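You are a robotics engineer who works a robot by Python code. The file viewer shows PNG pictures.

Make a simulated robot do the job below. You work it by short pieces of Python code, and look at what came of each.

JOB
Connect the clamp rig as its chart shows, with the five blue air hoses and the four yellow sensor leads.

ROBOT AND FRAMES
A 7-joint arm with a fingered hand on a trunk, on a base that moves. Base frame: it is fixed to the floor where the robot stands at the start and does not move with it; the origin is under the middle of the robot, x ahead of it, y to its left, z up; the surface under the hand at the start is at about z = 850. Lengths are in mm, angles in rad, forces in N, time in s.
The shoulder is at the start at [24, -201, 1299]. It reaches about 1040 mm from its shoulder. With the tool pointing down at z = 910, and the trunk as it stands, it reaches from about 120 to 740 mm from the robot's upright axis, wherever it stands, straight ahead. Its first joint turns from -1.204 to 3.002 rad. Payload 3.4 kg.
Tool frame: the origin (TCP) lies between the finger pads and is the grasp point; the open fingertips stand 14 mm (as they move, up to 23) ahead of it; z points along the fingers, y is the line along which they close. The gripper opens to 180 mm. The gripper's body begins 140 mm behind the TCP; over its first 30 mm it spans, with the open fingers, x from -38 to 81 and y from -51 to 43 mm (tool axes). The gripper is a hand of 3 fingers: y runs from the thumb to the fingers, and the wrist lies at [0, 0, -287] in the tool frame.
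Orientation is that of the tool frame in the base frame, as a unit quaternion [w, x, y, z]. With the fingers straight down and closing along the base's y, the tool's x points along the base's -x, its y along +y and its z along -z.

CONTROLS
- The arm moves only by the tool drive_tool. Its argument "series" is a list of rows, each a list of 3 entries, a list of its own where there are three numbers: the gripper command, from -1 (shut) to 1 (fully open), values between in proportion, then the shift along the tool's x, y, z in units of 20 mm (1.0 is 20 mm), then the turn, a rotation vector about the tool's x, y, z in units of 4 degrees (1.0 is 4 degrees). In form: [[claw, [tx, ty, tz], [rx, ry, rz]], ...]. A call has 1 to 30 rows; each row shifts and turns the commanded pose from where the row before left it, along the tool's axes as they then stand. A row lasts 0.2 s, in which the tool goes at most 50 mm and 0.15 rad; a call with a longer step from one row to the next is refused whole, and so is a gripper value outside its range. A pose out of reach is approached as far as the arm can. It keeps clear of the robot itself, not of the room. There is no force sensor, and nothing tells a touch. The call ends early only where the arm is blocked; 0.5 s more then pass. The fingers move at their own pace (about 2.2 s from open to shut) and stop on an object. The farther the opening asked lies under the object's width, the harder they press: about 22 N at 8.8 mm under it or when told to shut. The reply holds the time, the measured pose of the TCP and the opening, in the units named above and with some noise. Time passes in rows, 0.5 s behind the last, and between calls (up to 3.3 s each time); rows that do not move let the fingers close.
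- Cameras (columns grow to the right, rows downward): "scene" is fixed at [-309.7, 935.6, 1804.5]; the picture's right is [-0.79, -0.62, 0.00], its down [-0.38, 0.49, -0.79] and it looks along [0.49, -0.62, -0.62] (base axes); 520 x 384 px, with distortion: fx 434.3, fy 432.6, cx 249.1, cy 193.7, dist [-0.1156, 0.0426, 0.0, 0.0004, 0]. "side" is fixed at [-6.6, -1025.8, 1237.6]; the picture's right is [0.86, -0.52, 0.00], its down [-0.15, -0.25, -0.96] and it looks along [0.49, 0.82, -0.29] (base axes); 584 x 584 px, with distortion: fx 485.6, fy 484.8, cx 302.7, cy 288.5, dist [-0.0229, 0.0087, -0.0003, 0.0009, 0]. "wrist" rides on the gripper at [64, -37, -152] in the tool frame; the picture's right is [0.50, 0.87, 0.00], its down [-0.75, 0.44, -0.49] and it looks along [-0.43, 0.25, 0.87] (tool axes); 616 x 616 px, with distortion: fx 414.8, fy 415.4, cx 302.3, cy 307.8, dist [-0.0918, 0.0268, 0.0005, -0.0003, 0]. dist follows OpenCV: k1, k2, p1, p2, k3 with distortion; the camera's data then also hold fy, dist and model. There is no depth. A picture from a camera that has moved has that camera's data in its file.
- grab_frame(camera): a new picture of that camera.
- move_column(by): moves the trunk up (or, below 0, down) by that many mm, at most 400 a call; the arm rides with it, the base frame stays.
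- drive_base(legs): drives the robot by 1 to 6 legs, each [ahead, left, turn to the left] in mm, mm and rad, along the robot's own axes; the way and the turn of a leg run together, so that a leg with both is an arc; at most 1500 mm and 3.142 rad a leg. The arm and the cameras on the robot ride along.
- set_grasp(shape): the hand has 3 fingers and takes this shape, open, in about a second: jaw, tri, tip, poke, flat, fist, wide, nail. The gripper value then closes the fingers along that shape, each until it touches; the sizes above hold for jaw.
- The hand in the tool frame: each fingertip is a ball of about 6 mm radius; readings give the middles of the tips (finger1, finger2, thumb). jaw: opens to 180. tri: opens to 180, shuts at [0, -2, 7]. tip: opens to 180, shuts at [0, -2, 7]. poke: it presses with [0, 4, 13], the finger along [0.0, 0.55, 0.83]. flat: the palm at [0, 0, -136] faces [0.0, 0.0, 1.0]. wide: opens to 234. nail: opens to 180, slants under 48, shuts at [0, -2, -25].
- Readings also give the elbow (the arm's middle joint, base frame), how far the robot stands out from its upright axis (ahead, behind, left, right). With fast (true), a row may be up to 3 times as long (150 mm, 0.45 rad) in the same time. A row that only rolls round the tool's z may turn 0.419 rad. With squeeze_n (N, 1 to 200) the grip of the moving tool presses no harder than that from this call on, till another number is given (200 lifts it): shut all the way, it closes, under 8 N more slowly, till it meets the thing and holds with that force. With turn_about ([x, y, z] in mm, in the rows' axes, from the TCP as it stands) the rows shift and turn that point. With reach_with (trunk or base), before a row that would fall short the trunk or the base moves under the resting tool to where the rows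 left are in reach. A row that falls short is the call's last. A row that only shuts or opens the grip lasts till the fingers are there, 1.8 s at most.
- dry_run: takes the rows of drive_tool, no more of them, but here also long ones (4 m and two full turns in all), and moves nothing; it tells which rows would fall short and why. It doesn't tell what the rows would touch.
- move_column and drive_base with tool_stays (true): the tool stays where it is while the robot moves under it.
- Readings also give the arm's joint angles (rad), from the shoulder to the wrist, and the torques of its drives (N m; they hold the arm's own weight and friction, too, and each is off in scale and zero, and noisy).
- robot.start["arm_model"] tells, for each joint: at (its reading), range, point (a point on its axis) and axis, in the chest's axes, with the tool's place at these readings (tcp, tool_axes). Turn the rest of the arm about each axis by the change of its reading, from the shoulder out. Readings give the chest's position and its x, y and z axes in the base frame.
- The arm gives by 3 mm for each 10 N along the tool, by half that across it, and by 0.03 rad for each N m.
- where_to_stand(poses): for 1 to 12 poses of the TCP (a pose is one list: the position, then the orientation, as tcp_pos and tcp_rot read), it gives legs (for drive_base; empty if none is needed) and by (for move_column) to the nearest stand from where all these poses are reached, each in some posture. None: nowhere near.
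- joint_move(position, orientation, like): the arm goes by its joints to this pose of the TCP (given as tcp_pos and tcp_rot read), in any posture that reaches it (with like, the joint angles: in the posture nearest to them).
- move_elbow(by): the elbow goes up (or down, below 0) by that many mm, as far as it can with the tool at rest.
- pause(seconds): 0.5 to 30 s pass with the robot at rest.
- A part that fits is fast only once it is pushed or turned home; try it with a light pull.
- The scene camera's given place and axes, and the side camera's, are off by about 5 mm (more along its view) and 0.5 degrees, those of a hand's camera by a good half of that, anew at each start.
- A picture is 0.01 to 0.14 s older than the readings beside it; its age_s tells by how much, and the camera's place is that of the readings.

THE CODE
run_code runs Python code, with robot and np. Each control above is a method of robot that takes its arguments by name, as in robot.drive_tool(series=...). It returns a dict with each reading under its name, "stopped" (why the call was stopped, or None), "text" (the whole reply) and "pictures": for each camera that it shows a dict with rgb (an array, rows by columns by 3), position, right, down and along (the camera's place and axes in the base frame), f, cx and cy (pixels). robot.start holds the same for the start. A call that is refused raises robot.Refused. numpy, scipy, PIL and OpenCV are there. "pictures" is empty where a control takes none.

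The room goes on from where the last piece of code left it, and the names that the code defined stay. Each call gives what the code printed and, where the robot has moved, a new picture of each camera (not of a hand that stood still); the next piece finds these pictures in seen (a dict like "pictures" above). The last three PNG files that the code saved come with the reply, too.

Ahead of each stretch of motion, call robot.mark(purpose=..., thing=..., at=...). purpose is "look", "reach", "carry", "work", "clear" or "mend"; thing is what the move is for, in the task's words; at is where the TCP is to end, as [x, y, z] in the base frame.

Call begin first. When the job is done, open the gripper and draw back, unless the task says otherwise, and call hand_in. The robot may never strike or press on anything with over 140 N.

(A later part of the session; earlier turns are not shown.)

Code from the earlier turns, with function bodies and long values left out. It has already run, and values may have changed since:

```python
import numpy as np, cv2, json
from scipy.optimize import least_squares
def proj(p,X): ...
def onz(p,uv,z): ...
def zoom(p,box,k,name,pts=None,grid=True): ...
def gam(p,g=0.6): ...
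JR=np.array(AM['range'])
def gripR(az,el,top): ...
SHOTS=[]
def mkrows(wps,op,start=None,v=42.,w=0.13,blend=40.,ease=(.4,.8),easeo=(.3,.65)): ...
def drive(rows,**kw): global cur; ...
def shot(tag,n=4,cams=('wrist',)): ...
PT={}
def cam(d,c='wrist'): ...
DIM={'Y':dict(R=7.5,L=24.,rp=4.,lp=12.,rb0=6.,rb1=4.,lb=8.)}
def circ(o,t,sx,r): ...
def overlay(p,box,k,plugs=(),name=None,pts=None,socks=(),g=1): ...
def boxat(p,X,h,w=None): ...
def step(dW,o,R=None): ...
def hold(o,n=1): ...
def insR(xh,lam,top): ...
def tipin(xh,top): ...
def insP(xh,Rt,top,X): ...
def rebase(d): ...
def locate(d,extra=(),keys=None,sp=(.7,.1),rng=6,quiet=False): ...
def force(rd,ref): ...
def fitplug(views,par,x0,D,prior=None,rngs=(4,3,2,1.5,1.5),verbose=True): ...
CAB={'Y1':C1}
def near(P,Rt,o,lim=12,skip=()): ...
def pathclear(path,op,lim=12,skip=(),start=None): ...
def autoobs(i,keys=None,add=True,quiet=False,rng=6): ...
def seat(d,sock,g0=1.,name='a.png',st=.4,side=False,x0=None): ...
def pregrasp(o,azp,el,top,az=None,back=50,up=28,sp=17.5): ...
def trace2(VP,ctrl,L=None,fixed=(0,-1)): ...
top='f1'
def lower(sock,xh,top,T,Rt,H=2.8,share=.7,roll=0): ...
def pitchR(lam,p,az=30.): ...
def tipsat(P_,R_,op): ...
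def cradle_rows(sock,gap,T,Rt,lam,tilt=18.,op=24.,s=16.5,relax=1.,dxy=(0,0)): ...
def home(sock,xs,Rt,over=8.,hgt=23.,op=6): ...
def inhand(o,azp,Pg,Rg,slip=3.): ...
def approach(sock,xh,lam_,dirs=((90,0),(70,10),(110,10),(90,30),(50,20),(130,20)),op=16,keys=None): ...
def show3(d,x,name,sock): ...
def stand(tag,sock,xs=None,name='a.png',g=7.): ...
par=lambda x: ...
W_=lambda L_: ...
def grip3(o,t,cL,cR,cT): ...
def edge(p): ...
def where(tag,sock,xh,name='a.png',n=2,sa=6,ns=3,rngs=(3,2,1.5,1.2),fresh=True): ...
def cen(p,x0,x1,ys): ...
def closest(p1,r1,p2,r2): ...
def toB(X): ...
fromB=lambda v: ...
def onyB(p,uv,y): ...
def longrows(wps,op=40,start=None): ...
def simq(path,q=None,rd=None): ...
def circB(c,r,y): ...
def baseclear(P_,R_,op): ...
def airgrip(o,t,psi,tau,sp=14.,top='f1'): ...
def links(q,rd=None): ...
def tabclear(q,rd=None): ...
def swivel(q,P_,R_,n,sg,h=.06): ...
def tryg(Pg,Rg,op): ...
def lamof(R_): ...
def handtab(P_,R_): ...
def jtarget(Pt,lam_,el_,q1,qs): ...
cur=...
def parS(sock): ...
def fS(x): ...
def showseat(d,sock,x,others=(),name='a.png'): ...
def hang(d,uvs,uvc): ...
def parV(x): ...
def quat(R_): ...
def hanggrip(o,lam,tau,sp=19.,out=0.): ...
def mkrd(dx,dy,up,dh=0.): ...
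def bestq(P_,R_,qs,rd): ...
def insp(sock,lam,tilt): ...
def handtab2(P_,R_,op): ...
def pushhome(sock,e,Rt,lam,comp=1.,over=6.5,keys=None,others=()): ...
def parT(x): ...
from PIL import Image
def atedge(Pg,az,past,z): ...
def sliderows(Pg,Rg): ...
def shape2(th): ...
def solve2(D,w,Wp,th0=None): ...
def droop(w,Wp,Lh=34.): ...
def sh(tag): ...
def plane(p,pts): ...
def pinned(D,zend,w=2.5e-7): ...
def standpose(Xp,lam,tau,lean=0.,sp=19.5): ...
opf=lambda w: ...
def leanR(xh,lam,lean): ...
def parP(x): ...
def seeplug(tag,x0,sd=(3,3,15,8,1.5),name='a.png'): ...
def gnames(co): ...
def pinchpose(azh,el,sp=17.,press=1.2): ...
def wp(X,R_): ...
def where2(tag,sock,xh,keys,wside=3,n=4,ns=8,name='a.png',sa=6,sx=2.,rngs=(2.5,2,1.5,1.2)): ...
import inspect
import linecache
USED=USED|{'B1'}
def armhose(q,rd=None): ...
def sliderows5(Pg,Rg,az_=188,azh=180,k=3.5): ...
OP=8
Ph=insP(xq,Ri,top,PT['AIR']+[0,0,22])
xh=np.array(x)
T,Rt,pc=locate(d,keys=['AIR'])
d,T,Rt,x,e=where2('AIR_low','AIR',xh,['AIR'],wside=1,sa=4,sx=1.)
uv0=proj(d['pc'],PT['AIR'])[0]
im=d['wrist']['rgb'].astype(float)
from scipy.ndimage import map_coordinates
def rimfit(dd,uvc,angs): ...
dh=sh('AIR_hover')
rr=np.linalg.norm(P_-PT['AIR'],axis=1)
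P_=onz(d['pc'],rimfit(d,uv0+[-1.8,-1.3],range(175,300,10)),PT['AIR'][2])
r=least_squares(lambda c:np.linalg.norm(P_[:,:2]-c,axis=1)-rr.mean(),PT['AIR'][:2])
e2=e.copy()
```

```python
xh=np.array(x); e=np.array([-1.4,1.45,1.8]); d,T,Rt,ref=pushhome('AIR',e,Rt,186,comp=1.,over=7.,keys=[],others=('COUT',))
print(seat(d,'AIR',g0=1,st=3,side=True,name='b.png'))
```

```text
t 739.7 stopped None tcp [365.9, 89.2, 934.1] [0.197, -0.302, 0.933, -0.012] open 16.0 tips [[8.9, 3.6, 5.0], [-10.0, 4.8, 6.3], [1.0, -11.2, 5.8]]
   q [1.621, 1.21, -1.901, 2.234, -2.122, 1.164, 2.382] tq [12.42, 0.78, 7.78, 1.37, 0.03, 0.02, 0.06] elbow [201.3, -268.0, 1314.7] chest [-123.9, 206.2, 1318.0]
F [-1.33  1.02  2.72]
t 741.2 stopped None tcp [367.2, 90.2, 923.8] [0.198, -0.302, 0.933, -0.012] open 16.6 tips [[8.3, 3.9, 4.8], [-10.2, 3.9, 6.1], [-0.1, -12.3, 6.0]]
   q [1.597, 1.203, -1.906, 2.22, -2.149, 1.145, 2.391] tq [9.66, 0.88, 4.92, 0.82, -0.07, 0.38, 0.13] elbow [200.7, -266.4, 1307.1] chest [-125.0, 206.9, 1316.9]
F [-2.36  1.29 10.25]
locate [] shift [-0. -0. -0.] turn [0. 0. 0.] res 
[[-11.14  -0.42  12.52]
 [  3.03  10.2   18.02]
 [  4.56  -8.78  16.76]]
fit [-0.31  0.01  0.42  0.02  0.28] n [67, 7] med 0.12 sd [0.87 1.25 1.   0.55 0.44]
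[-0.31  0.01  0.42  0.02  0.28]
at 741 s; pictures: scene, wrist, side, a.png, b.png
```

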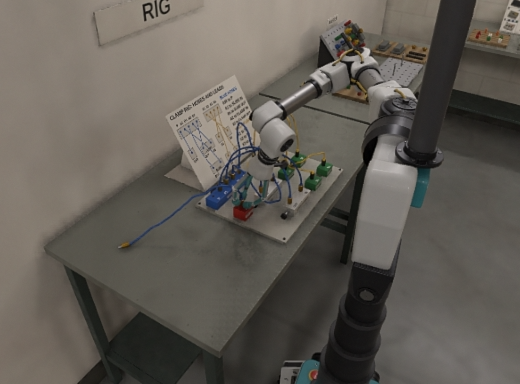

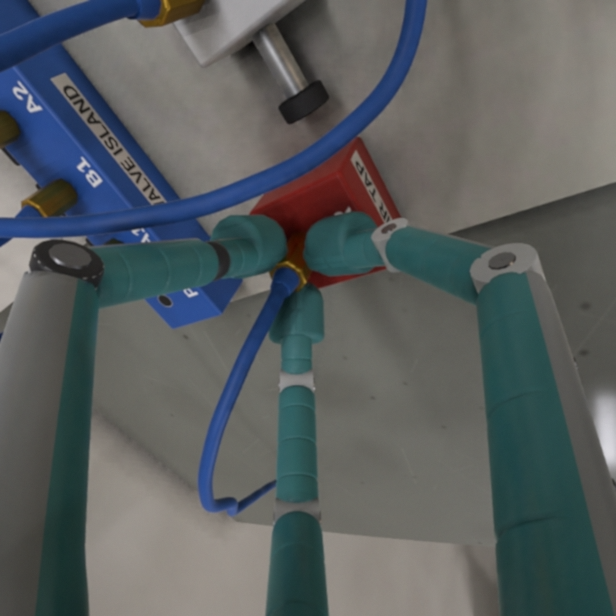

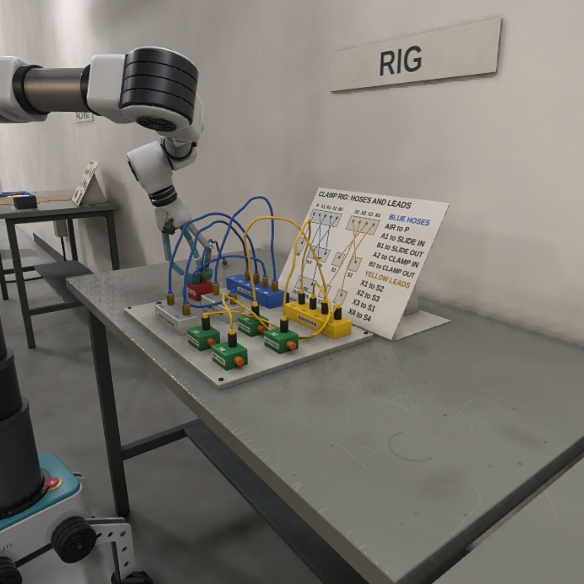

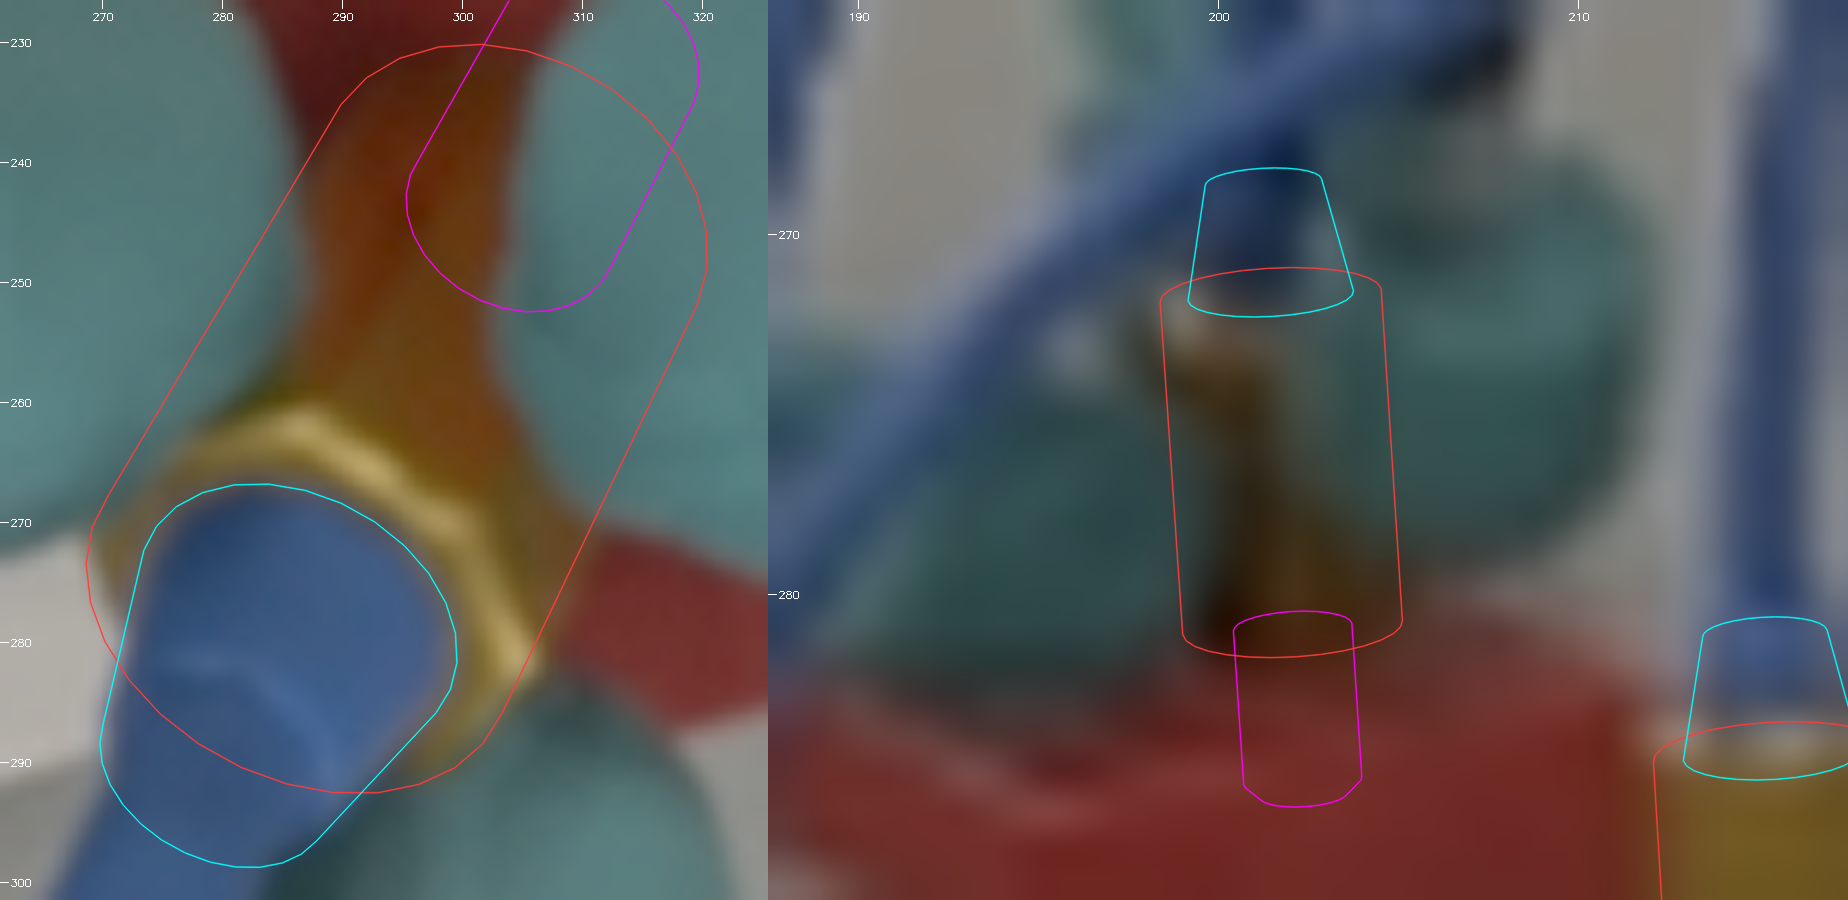

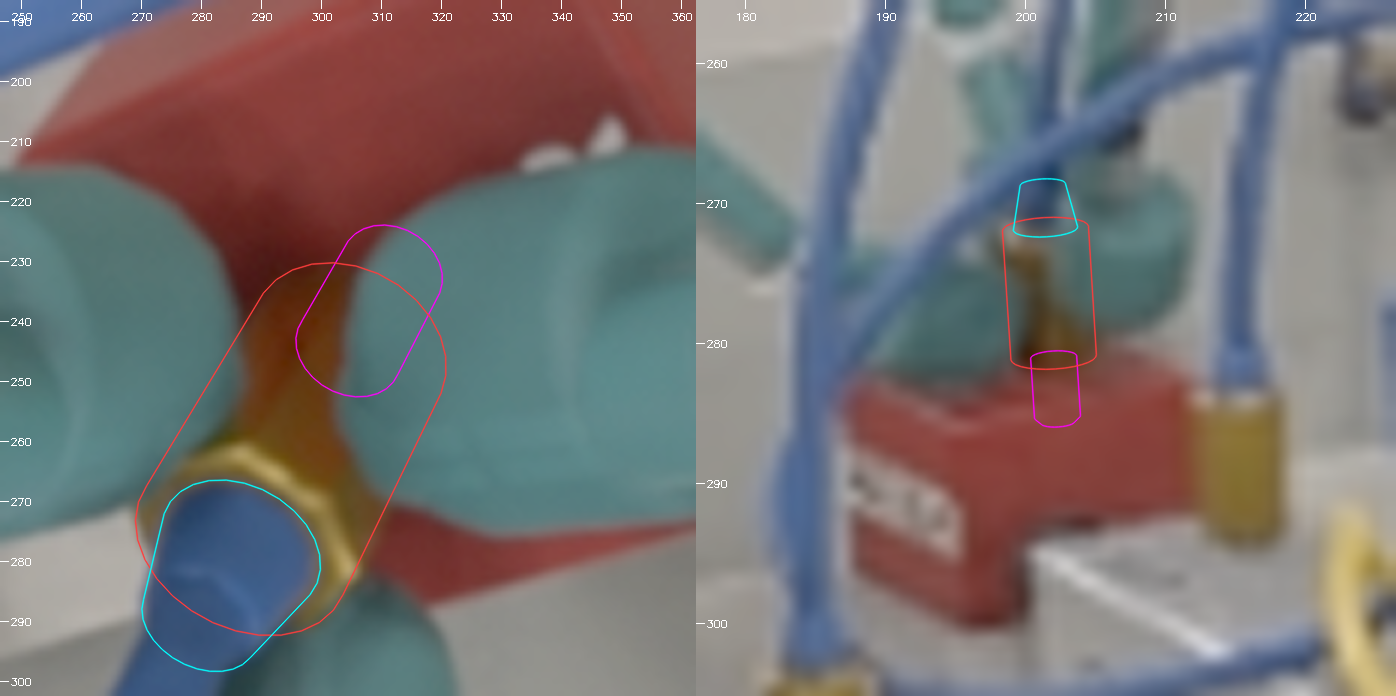

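```python
USED=USED|{'AIR'}
robot.mark(purpose='work',thing='blue hose plug in AIR, light pull test',at=[367,90,926])
drive([step([-.3,.1,4.8],OP,Rt),step([-.3,.1,4.8],OP,Rt)]); print('F',force(cur,ref))
d=rebase(shot('AIR_pull',8,('wrist','side','scene'))); T,Rt,pc=locate(d,keys=['P']); print(T+np.array(cur['fingertips'])@Rt.T-PT['AIR']); print(seat(d,'AIR',g0=0,st=2,side=True,name='b.png'))
ps,pc_=cam(d,'side'),cam(d,'scene')
g=onz(pc_,[(119,248),(126,244.5)],858); print(g,proj(ps,g))
Image.fromarray(np.hstack([zoom(gam(pc_,.65),(105,165,265,265),8,None),zoom(gam(ps,.8),(170,215,250,315),8,None,proj(ps,g))])).save('a.png')
Image.fromarray(np.hstack([zoom(gam(pc_,.65),(110,232,145,257),26,None),zoom(gam(ps,.8),(185,248,220,273),26,None)])).save('c.png')
```

```text
t 742.3 stopped None tcp [367.1, 90.6, 925.5] [0.195, -0.301, 0.933, -0.012] open 16.3 tips [[9.1, 4.5, 6.2], [-10.0, 5.4, 6.1], [-0.5, -12.6, 5.5]]
   q [1.599, 1.204, -1.899, 2.224, -2.136, 1.154, 2.386] tq [16.68, 0.81, 11.34, 2.42, -0.54, 0.15, 0.09] elbow [198.9, -265.7, 1307.3] chest [-122.1, 206.5, 1317.3]
F [-0.95  2.8  -8.71]
locate [] shift [ 0. -0.  0.] turn [0. 0. 0.] res 
[[-11.86   0.22  12.83]
 [  1.78  11.78  19.61]
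 [  4.55  -8.39  19.27]]
fit [-0.03  1.39 -1.17 -0.27  0.23] n [67, 7] med 0.16 sd [0.81 1.13 1.09 0.42 0.41]
[-0.03  1.39 -1.17 -0.27  0.23]
[[567.22 443.22 858.  ]
 [562.27 419.62 858.  ]] [[222.65 259.87]
 [223.99 261.52]]
at 742 s; pictures: scene, wrist, side, b.png, a.png, c.png
```

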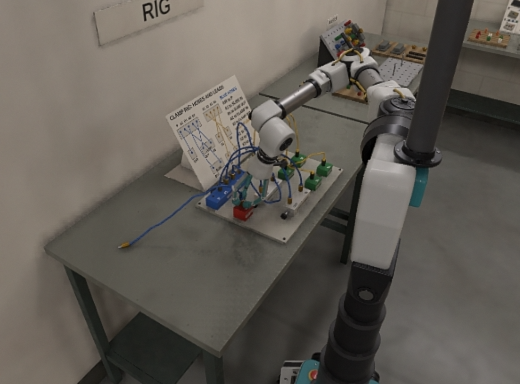

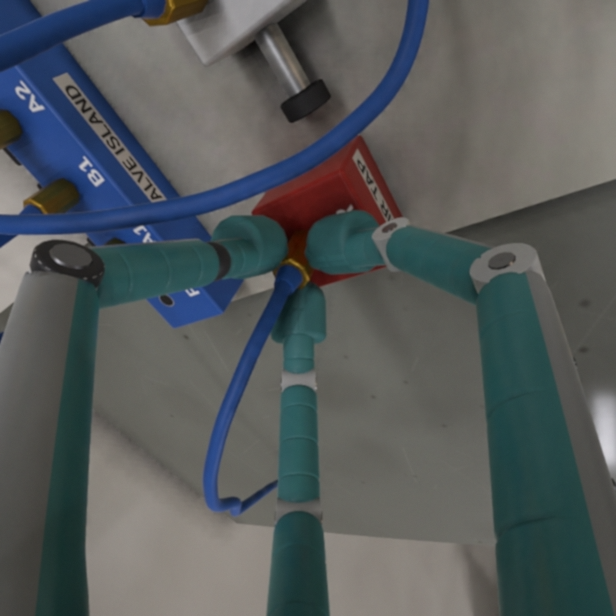

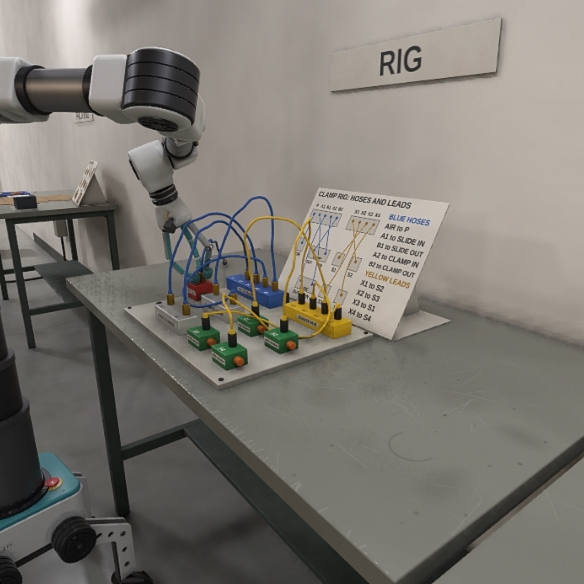

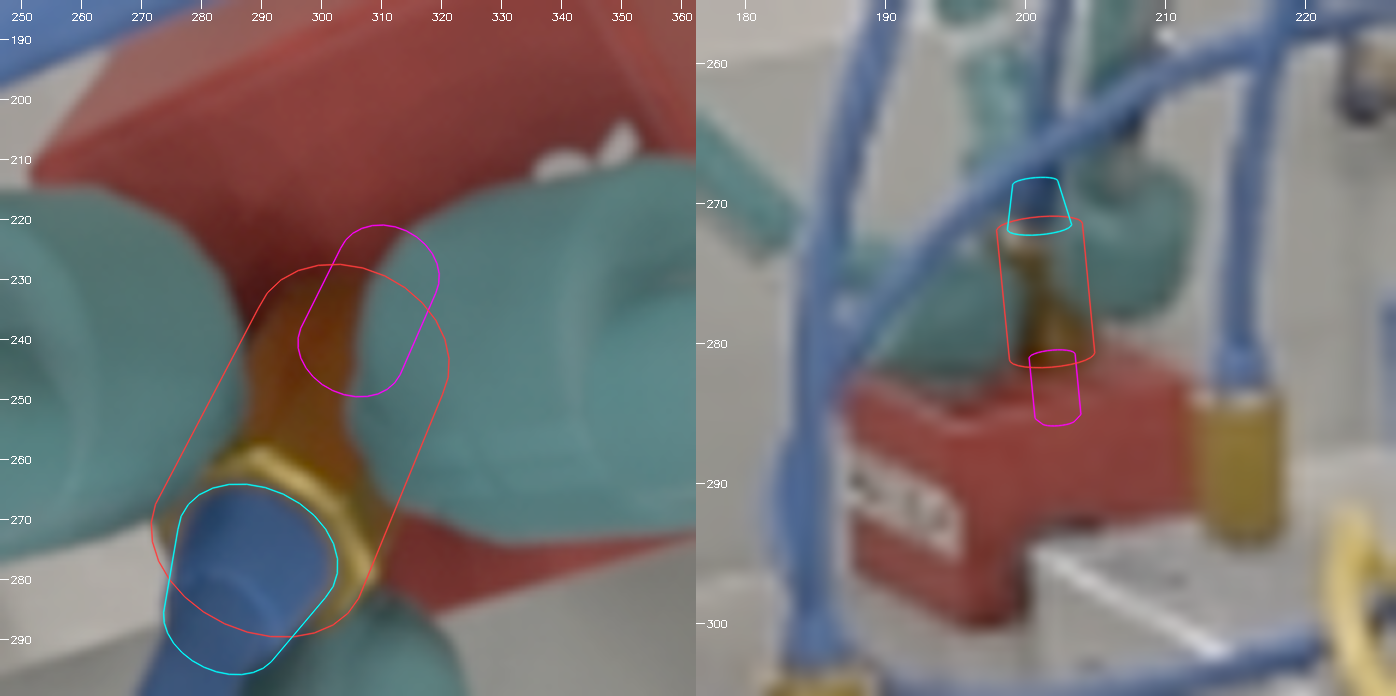

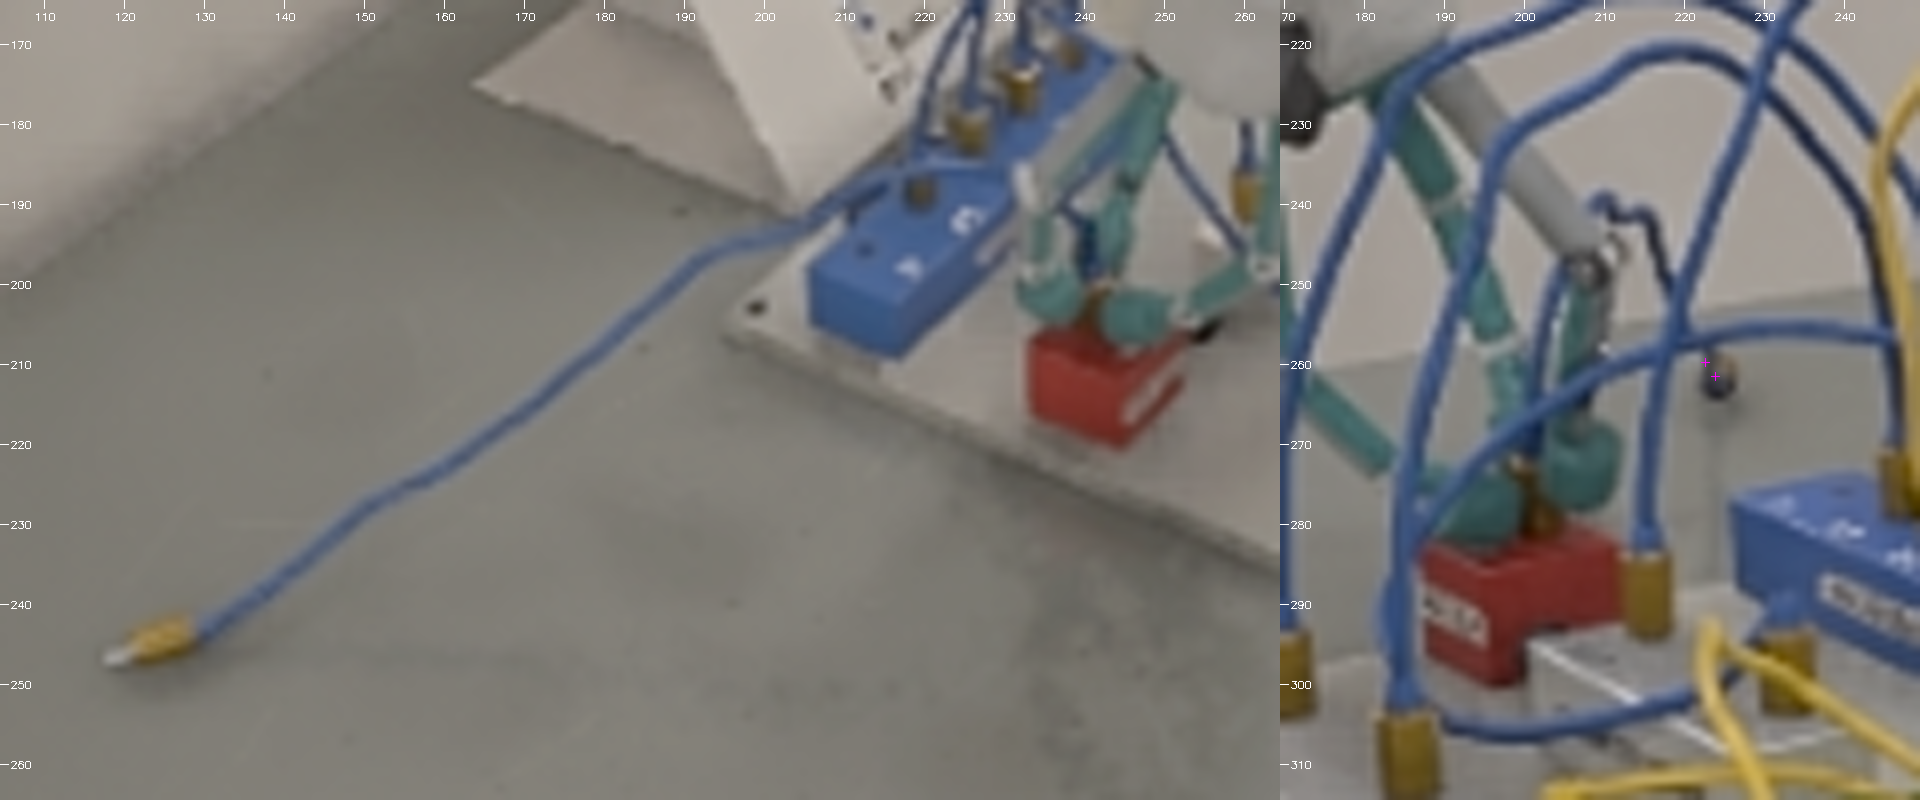

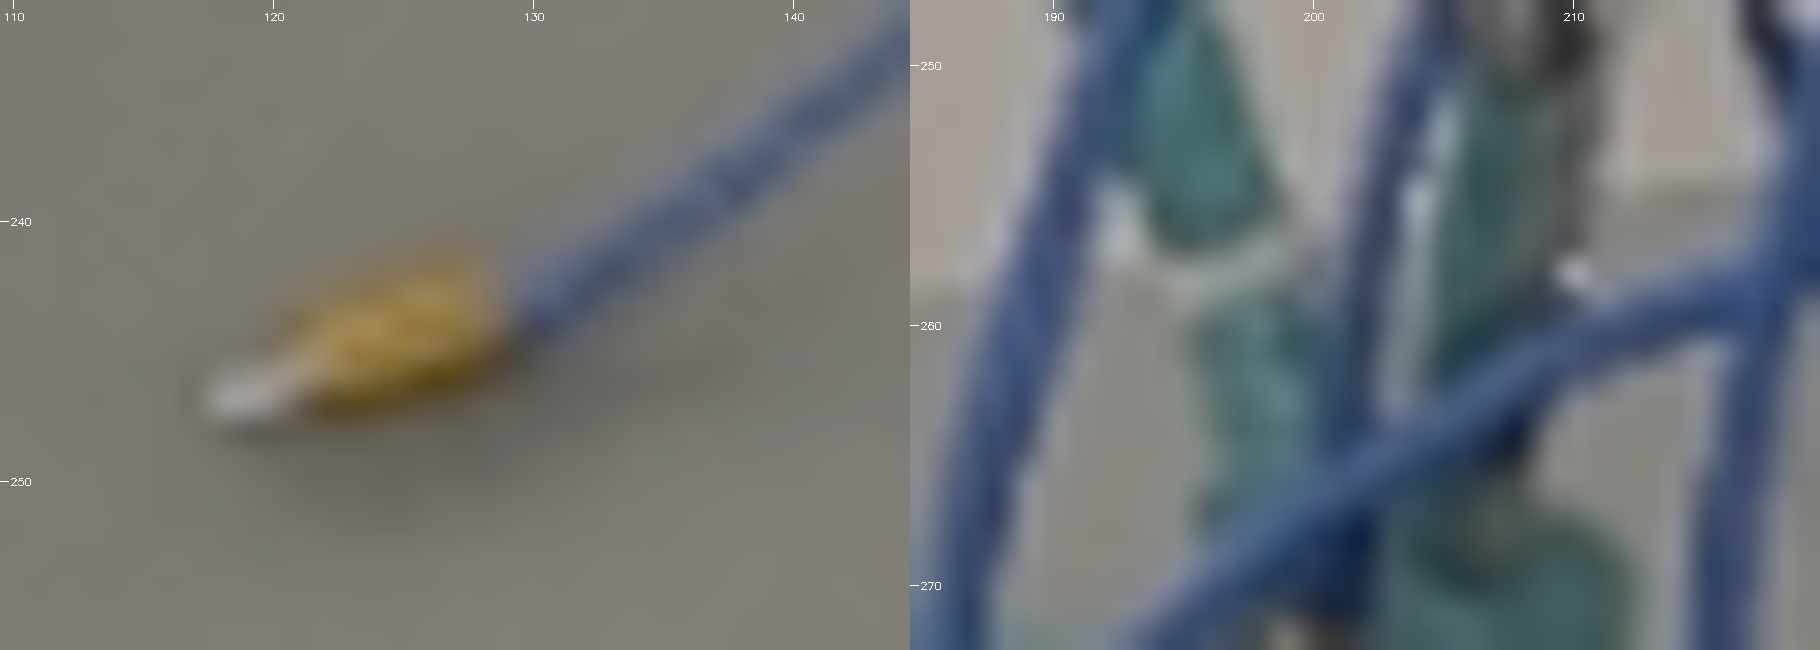

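```python
ims=[]
for tg in('AIR_low','AIR_pull'):
    dd=sh(tg); ps,pc_=cam(dd,'side'),cam(dd,'scene')
    for x0 in ([568,434,65,-3],[568,434,65,-15]):
        xp=fitplug([pc_,ps],parT,x0,DIM['B'],prior=lambda y:(y-x0)/[8,8,15,15],rngs=(2.5,2,1.5,1.5,1.2))
    o,t=parT(xp)
    ims.append(np.hstack([overlay(pc_,(112,236,140,254),30,[(o,t,DIM['B'])],g=.65),overlay(ps,(210,250,238,268),30,[(o,t,DIM['B'])],g=.8)]))
Image.fromarray(np.vstack(ims)).save('a.png')
C_=[(239.5,196),(238,191),(234,187),(226,185),(218,185.5),(211,188.5),(203,193),(194,196),(186,202.5),(176,211),(166,218.5),(158,224),(150,228),(140,236.5),(132,242)]
S_=[(201.7,266),(202.3,258),(204,251),(210,240),(215,241),(217.5,248),(219,252)]
CAB['H5']=trace2([(pc_,C_),(ps,S_)],[PT['AIR']+[0,0,31.6],(383,105,975),(410,145,985),(445,205,965),(480,265,930),(510,320,900),(535,365,875),o-31.6*t],L=425); print(CAB['H5'][::10].round().tolist())
```

```text
fit [568.77 437.32  69.54  -2.14] n [20, 7] med 0.11 sd [1.83 1.7  6.49 4.6 ]
fit [567.26 435.76  67.51  -8.8 ] n [19, 4] med 0.19 sd [2.16 1.9  7.5  5.84]
fit [569.05 434.33  72.95  -3.8 ] n [18, 7] med 0.12 sd [1.97 1.52 6.98 6.39]
fit [568.79 432.79  68.88 -15.31] n [17, 1] med 0.10 sd [2.52 2.12 8.85 7.09]
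length 425.0 cost 47
[[371.0, 90.0, 935.0], [383.0, 99.0, 969.0], [399.0, 120.0, 987.0], [419.0, 148.0, 991.0], [440.0, 178.0, 984.0], [458.0, 206.0, 969.0], [472.0, 235.0, 953.0], [484.0, 264.0, 937.0], [498.0, 292.0, 921.0], [512.0, 322.0, 906.0], [525.0, 352.0, 892.0], [540.0, 382.0, 878.0]]
at 742 s; pictures: a.png
```

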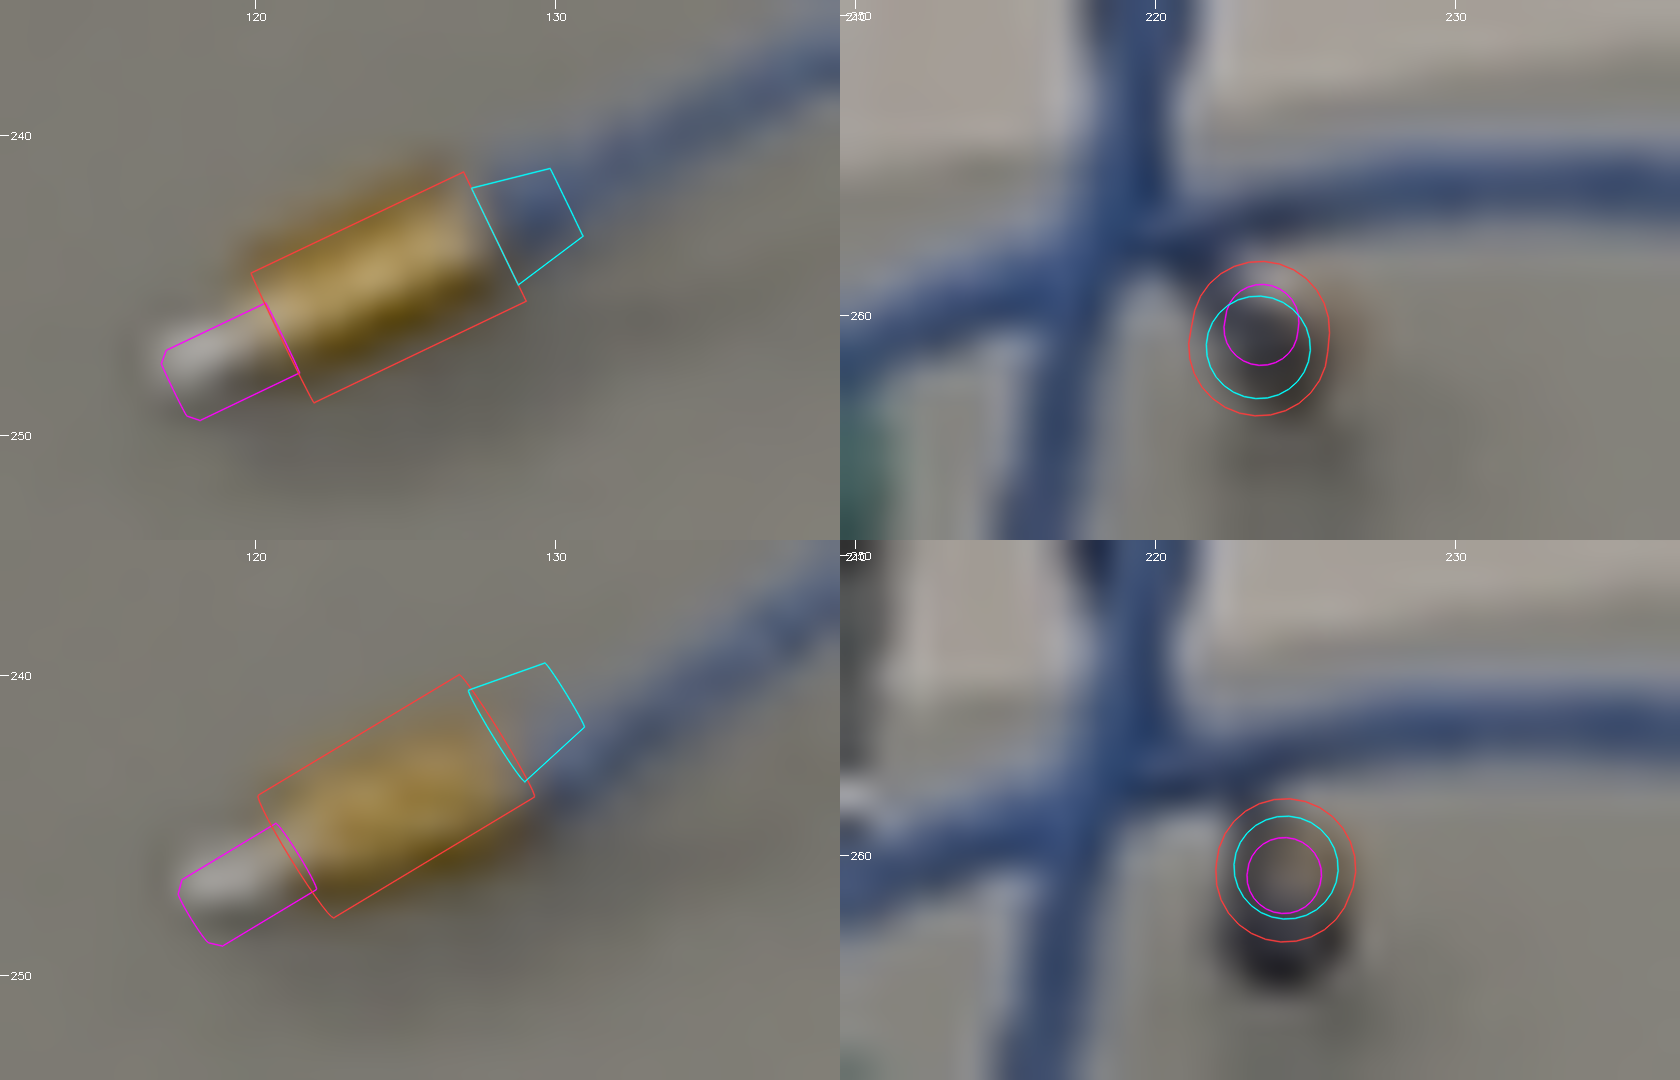

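```python
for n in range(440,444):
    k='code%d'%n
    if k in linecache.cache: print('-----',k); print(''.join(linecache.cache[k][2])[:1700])
tags=[s['tag'] for s in SHOTS]; i0=tags.index('H4f_pre'); print(tags[i0:i0+8])
ims=[]
for s in SHOTS[i0:i0+4]:
    if 'wrist' in s: ims.append(zoom(gam(s['wrist'],.7),(200,190,360,350),3,None)); print(s['tag'],s['rd']['tcp_pos'],s['rd']['fingertips'])
Image.fromarray(np.hstack(ims)).save('a.png')
```

```text
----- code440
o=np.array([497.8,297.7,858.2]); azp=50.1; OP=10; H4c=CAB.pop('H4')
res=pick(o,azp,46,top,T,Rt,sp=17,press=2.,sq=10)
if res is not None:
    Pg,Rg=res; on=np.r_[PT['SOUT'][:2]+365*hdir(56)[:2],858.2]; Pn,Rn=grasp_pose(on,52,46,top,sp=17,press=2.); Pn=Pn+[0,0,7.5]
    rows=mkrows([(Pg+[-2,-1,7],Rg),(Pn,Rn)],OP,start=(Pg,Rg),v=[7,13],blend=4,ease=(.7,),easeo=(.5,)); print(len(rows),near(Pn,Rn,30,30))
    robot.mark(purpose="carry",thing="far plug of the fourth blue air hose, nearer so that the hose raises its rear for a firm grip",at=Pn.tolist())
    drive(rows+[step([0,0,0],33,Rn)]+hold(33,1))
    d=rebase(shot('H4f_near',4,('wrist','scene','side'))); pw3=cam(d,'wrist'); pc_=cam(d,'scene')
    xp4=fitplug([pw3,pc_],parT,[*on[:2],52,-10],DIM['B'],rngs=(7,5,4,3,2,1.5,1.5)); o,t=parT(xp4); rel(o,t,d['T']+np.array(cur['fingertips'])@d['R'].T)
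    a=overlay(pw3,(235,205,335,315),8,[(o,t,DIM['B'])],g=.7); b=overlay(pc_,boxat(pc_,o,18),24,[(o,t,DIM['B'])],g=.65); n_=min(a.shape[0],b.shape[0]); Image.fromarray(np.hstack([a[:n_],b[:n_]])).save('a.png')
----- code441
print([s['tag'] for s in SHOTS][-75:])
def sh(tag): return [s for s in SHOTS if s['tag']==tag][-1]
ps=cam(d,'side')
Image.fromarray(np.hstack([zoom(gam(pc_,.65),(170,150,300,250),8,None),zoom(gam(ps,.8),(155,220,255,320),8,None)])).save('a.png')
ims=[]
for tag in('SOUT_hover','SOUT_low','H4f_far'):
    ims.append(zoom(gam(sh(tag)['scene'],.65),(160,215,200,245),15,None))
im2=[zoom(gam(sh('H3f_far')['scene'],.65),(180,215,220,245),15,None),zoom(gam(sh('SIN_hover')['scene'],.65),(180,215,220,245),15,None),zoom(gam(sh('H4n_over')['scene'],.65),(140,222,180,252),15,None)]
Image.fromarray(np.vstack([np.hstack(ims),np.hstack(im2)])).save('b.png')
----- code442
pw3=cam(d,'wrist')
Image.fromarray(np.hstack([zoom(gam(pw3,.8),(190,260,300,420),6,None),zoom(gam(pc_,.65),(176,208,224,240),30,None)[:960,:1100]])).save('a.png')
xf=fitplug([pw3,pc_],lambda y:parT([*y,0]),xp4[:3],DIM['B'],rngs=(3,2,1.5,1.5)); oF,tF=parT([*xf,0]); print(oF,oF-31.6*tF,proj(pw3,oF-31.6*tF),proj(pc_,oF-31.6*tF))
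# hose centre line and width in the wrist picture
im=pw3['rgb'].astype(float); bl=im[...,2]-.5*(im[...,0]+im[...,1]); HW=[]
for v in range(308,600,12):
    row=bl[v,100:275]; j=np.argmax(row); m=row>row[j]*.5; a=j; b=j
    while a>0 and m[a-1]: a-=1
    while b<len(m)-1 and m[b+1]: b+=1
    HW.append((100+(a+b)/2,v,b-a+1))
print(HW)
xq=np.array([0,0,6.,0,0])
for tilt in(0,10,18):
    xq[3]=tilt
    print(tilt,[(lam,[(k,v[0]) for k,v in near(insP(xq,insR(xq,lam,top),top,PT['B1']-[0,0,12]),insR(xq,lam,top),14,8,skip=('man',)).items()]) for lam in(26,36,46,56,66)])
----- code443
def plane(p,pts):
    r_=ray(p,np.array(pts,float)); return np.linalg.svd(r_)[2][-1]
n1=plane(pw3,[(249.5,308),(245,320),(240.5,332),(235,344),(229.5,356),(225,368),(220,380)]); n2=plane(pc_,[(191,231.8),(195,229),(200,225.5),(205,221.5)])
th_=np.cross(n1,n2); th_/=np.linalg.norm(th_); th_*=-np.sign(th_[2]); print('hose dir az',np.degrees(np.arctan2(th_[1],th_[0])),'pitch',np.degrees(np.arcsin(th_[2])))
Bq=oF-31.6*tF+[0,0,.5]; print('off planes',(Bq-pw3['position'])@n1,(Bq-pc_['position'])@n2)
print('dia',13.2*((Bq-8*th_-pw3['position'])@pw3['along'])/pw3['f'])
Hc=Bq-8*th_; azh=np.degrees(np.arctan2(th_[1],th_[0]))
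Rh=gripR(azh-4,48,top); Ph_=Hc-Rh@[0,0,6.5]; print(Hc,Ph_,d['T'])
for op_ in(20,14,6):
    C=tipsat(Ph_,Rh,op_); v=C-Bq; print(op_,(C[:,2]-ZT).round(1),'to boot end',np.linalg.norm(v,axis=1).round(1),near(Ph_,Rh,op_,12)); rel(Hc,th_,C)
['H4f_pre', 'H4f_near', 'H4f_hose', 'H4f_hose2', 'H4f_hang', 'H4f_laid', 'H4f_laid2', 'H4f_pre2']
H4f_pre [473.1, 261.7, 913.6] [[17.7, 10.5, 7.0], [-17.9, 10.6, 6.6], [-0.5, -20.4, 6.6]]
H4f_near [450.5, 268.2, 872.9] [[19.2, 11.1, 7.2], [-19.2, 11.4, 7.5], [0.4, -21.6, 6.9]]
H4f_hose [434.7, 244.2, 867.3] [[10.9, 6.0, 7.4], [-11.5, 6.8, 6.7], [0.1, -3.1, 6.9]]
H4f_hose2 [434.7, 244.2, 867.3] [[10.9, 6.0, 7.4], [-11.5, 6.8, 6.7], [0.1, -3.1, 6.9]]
at 742 s; pictures: a.png
```

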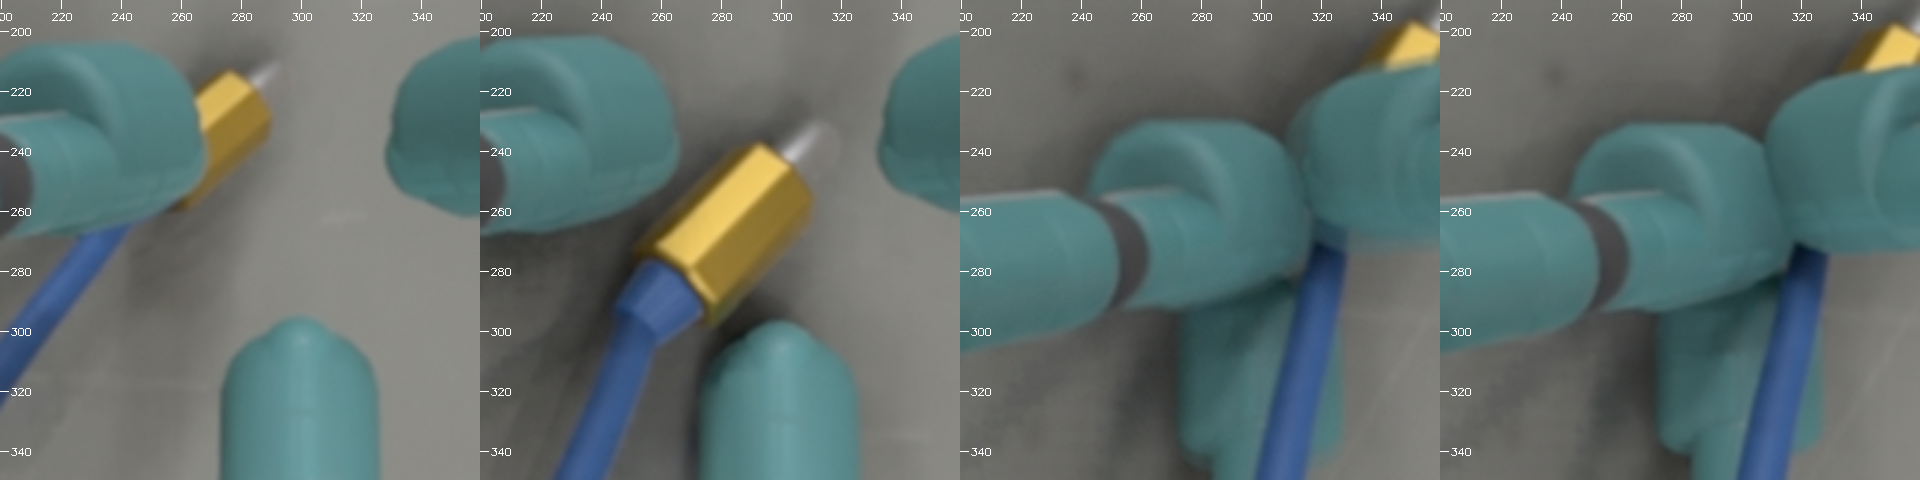

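```python
oF=np.array([569,434.5,858.2]); azF=70.
Ppre,Rg,Pg=pregrasp(oF,azF,44,top,back=36,up=22,sp=17); print(Ppre,Pg,near(Pg,Rg,26,30,skip=('table',)))
T0_=T+[0,0,1.]
W=[(T0_+[-13,2,45],Rt),((325,150,1025),gripR(225,100,top)),((335,250,1035),gripR(300,88,top)),((440,345,1000),gripR(25,66,top)),(Ppre,Rg)]
rows=mkrows(W,30,start=(T0_,Rt),v=[22,40,46,46,28],w=.24,blend=[20,45,60,45],ease=(.6,)); cl=pathclear(mkrows.path,30,25,skip=('table',),start=(T0_,Rt)); print(len(rows),cl)
res=simq(mkrows.path); Q=np.array([a[0] for a in res]); print(round(max(a[1] for a in res),1),res[-1][0].round(2),np.minimum(Q-JR[:,0],JR[:,1]-Q).min(0).round(2),min(armhose(a[0])[1] for a in res),res[-1][2].round())
pre=[step([0,0,-2.],OP,Rt),step([0,0,0],30,Rt)]
print(robot.dry_run(series=pre+rows+longrows([(Pg,Rg)],26,start=(Ppre,Rg)))['text'])
H5c=CAB.pop('H5')
for lam in(50,60,70,80,90):
    out=[]
    for tilt,dep in((42,4),(32,4),(22,13)):
        xq=np.array([0,5 if dep<5 else 1,6,tilt,0]); Ri=insR(xq,lam,top); Pd=insP(xq,Ri,top,PT['P']-[0,0,dep]); q_,m,j,e=bestq(Pd,Ri,[1.45,.7,-1.75,1.0,-1.6,1.7,-2.4],cur); out.append((tilt,{k:v for k,v in near(Pd,Ri,14 if dep>5 else 27,14).items()},m,j,round(e,1)))
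    print(lam,out)
CAB['H5']=H5c; print(JR[6])
```

```text
[554.37 394.29 913.4 ] [563.22 418.63 866.4 ] {'~H5': (15.1, 'thd')}
24 {'air': (8.9, 'f1d', 0), 'plugAIR': (3.5, 'thd', 0), '~H2': (1.5, 'thm', 0), '~H4': (12.2, 'cam', 0), '~H5': (6.4, 'thd', 1)}
0.0 [ 1.23  0.65 -1.62  1.26 -1.31  0.51 -2.71] [1.2  0.94 0.66 0.24 0.75 0.57 0.29] 22 [ 299.  -91. 1206.]
every row is in reach
fingertips at the last pose, as now bent (base frame): [[570.0, 426.0, 870.0], [575.0, 412.0, 858.0], [556.0, 419.0, 858.0]]
50 [(42, {'man': (1.3, 'f1d'), 'plugA1': (12.7, 'f2d')}, 0.12, 6, np.float64(0.1)), (32, {'man': (4.6, 'f1d'), 'plugA1': (11.9, 'f2d')}, 0.3, 6, np.float64(0.0)), (22, {'man': (3.3, 'f1d'), 'plugA1': (9.0, 'f2d'), '~H3': (12.4, 'f2d')}, 0.45, 6, np.float64(0.0))]
60 [(42, {'man': (1.3, 'f1d')}, 0.18, 6, np.float64(0.1)), (32, {'man': (4.6, 'f1d')}, 0.33, 6, np.float64(0.0)), (22, {'man': (3.3, 'f1d'), 'plugA1': (12.6, 'f2d')}, 0.45, 6, np.float64(0.0))]
70 [(42, {'man': (1.3, 'f1d')}, 0.23, 6, np.float64(0.1)), (32, {'man': (4.6, 'f1d')}, 0.36, 6, np.float64(0.0)), (22, {'man': (3.3, 'f1d')}, 0.45, 6, np.float64(0.0))]
80 [(42, {'man': (1.3, 'f1d')}, 0.27, 6, np.float64(0.0)), (32, {'man': (4.6, 'f1d')}, 0.39, 6, np.float64(0.0)), (22, {'man': (3.3, 'f1d')}, 0.45, 6, np.float64(0.0))]
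90 [(42, {'man': (1.3, 'f1d')}, 0.31, 6, np.float64(0.0)), (32, {'man': (4.6, 'f1d')}, 0.38, 7, np.float64(0.0)), (22, {'man': (3.3, 'f1d')}, 0.35, 7, np.float64(0.0))]
[-3.  3.]
at 742 s; pictures: scene, wrist, side
```

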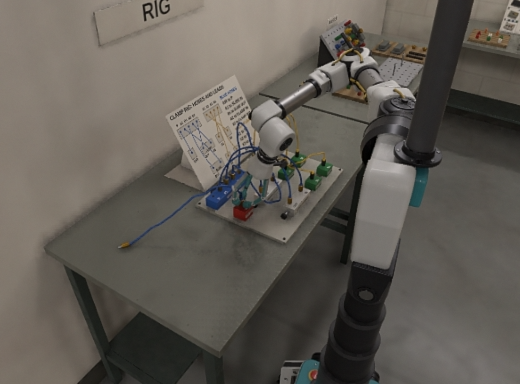

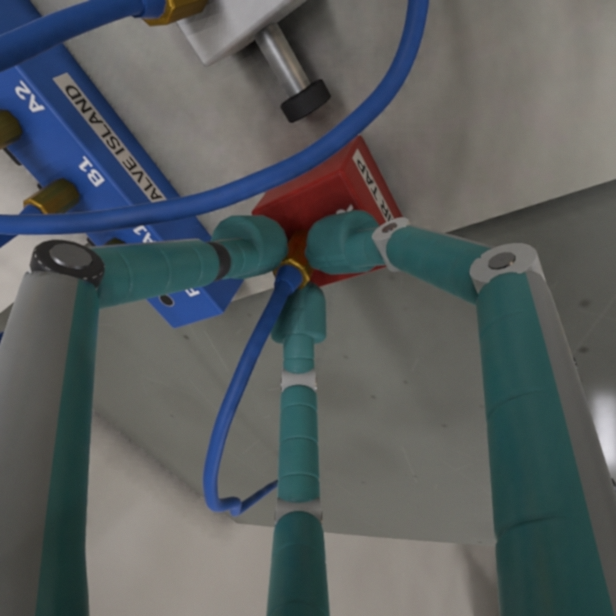

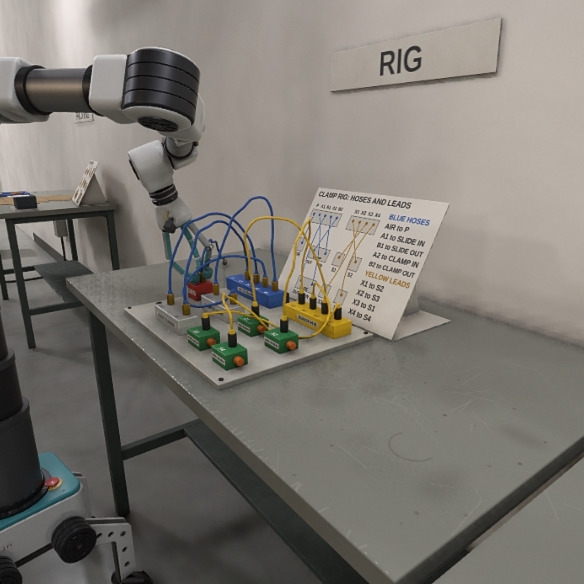

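```python
robot.mark(purpose="clear",thing="blue air hose plug at AIR",at=W[0][0].tolist()); drive(pre+rows[:3])
robot.mark(purpose="reach",thing="far plug of the fifth blue air hose",at=Pg.tolist()); r=drive(rows[3:]+hold(30,1),fast=True)
d=rebase(shot('H5f_pre',4,('wrist','scene','side'))); pw=cam(d,'wrist'); pc_=cam(d,'scene'); T,Rt=d['T'],d['R']
xp3=fitplug([pw,pc_],parT,[569,434.5,70,-3],DIM['B'],rngs=(8,6,4,3,2,1.5,1.5)); o,t=parT(xp3)
xf=fitplug([pw,pc_],lambda y:parT([*y,0]),xp3[:3],DIM['B'],rngs=(3,2,1.5,1.5))
a=overlay(pw,boxat(pw,o-12*t,55),8,[(o,t,DIM['B'])],g=.7); b=overlay(pc_,(108,230,140,258),31,[(o,t,DIM['B'])],g=.65); n_=min(a.shape[0],b.shape[0]); Image.fromarray(np.hstack([a[:n_],b[:n_]])).save('a.png')
q_=np.array(cur['joint angles']); print(armhose(q_),armhose(simq([(Pg,Rg)])[0][0]))
```

```text
t 744.7 stopped None tcp [349.4, 101.1, 980.8] [0.176, -0.364, 0.915, -0.007] open 28.0 tips [[18.5, 11.5, 7.4], [-19.6, 11.1, 7.8], [0.7, -21.2, 8.6]]
   q [1.639, 1.223, -1.805, 2.264, -1.983, 1.237, 2.208] tq [13.64, 0.18, 8.63, 1.63, 0.44, -0.3, 0.09] elbow [197.0, -270.4, 1328.2] chest [-123.9, 205.8, 1327.3]
t 750.2 stopped None tcp [557.9, 389.5, 913.3] [-0.132, 0.592, 0.705, 0.368] open 27.9 tips [[18.5, 11.5, 7.4], [-19.6, 11.1, 7.8], [0.7, -21.2, 8.6]]
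   q [1.225, 0.632, -1.653, 1.232, -1.281, 0.473, -2.74] tq [23.99, 2.88, 9.05, 3.28, 0.65, -0.48, 0.16] elbow [295.5, -87.0, 1219.6] chest [-123.4, 207.6, 1334.9]
fit [567.23 429.04  56.83 -27.08] n [72, 18] med 0.14 sd [0.21 0.27 0.89 0.72]
fit [569.56 432.16  63.14] n [61, 17] med 0.12 sd [0.22 0.19 1.44]
('H1', 31) ('H4', -3)
at 750 s; pictures: scene, wrist, side, a.png
```

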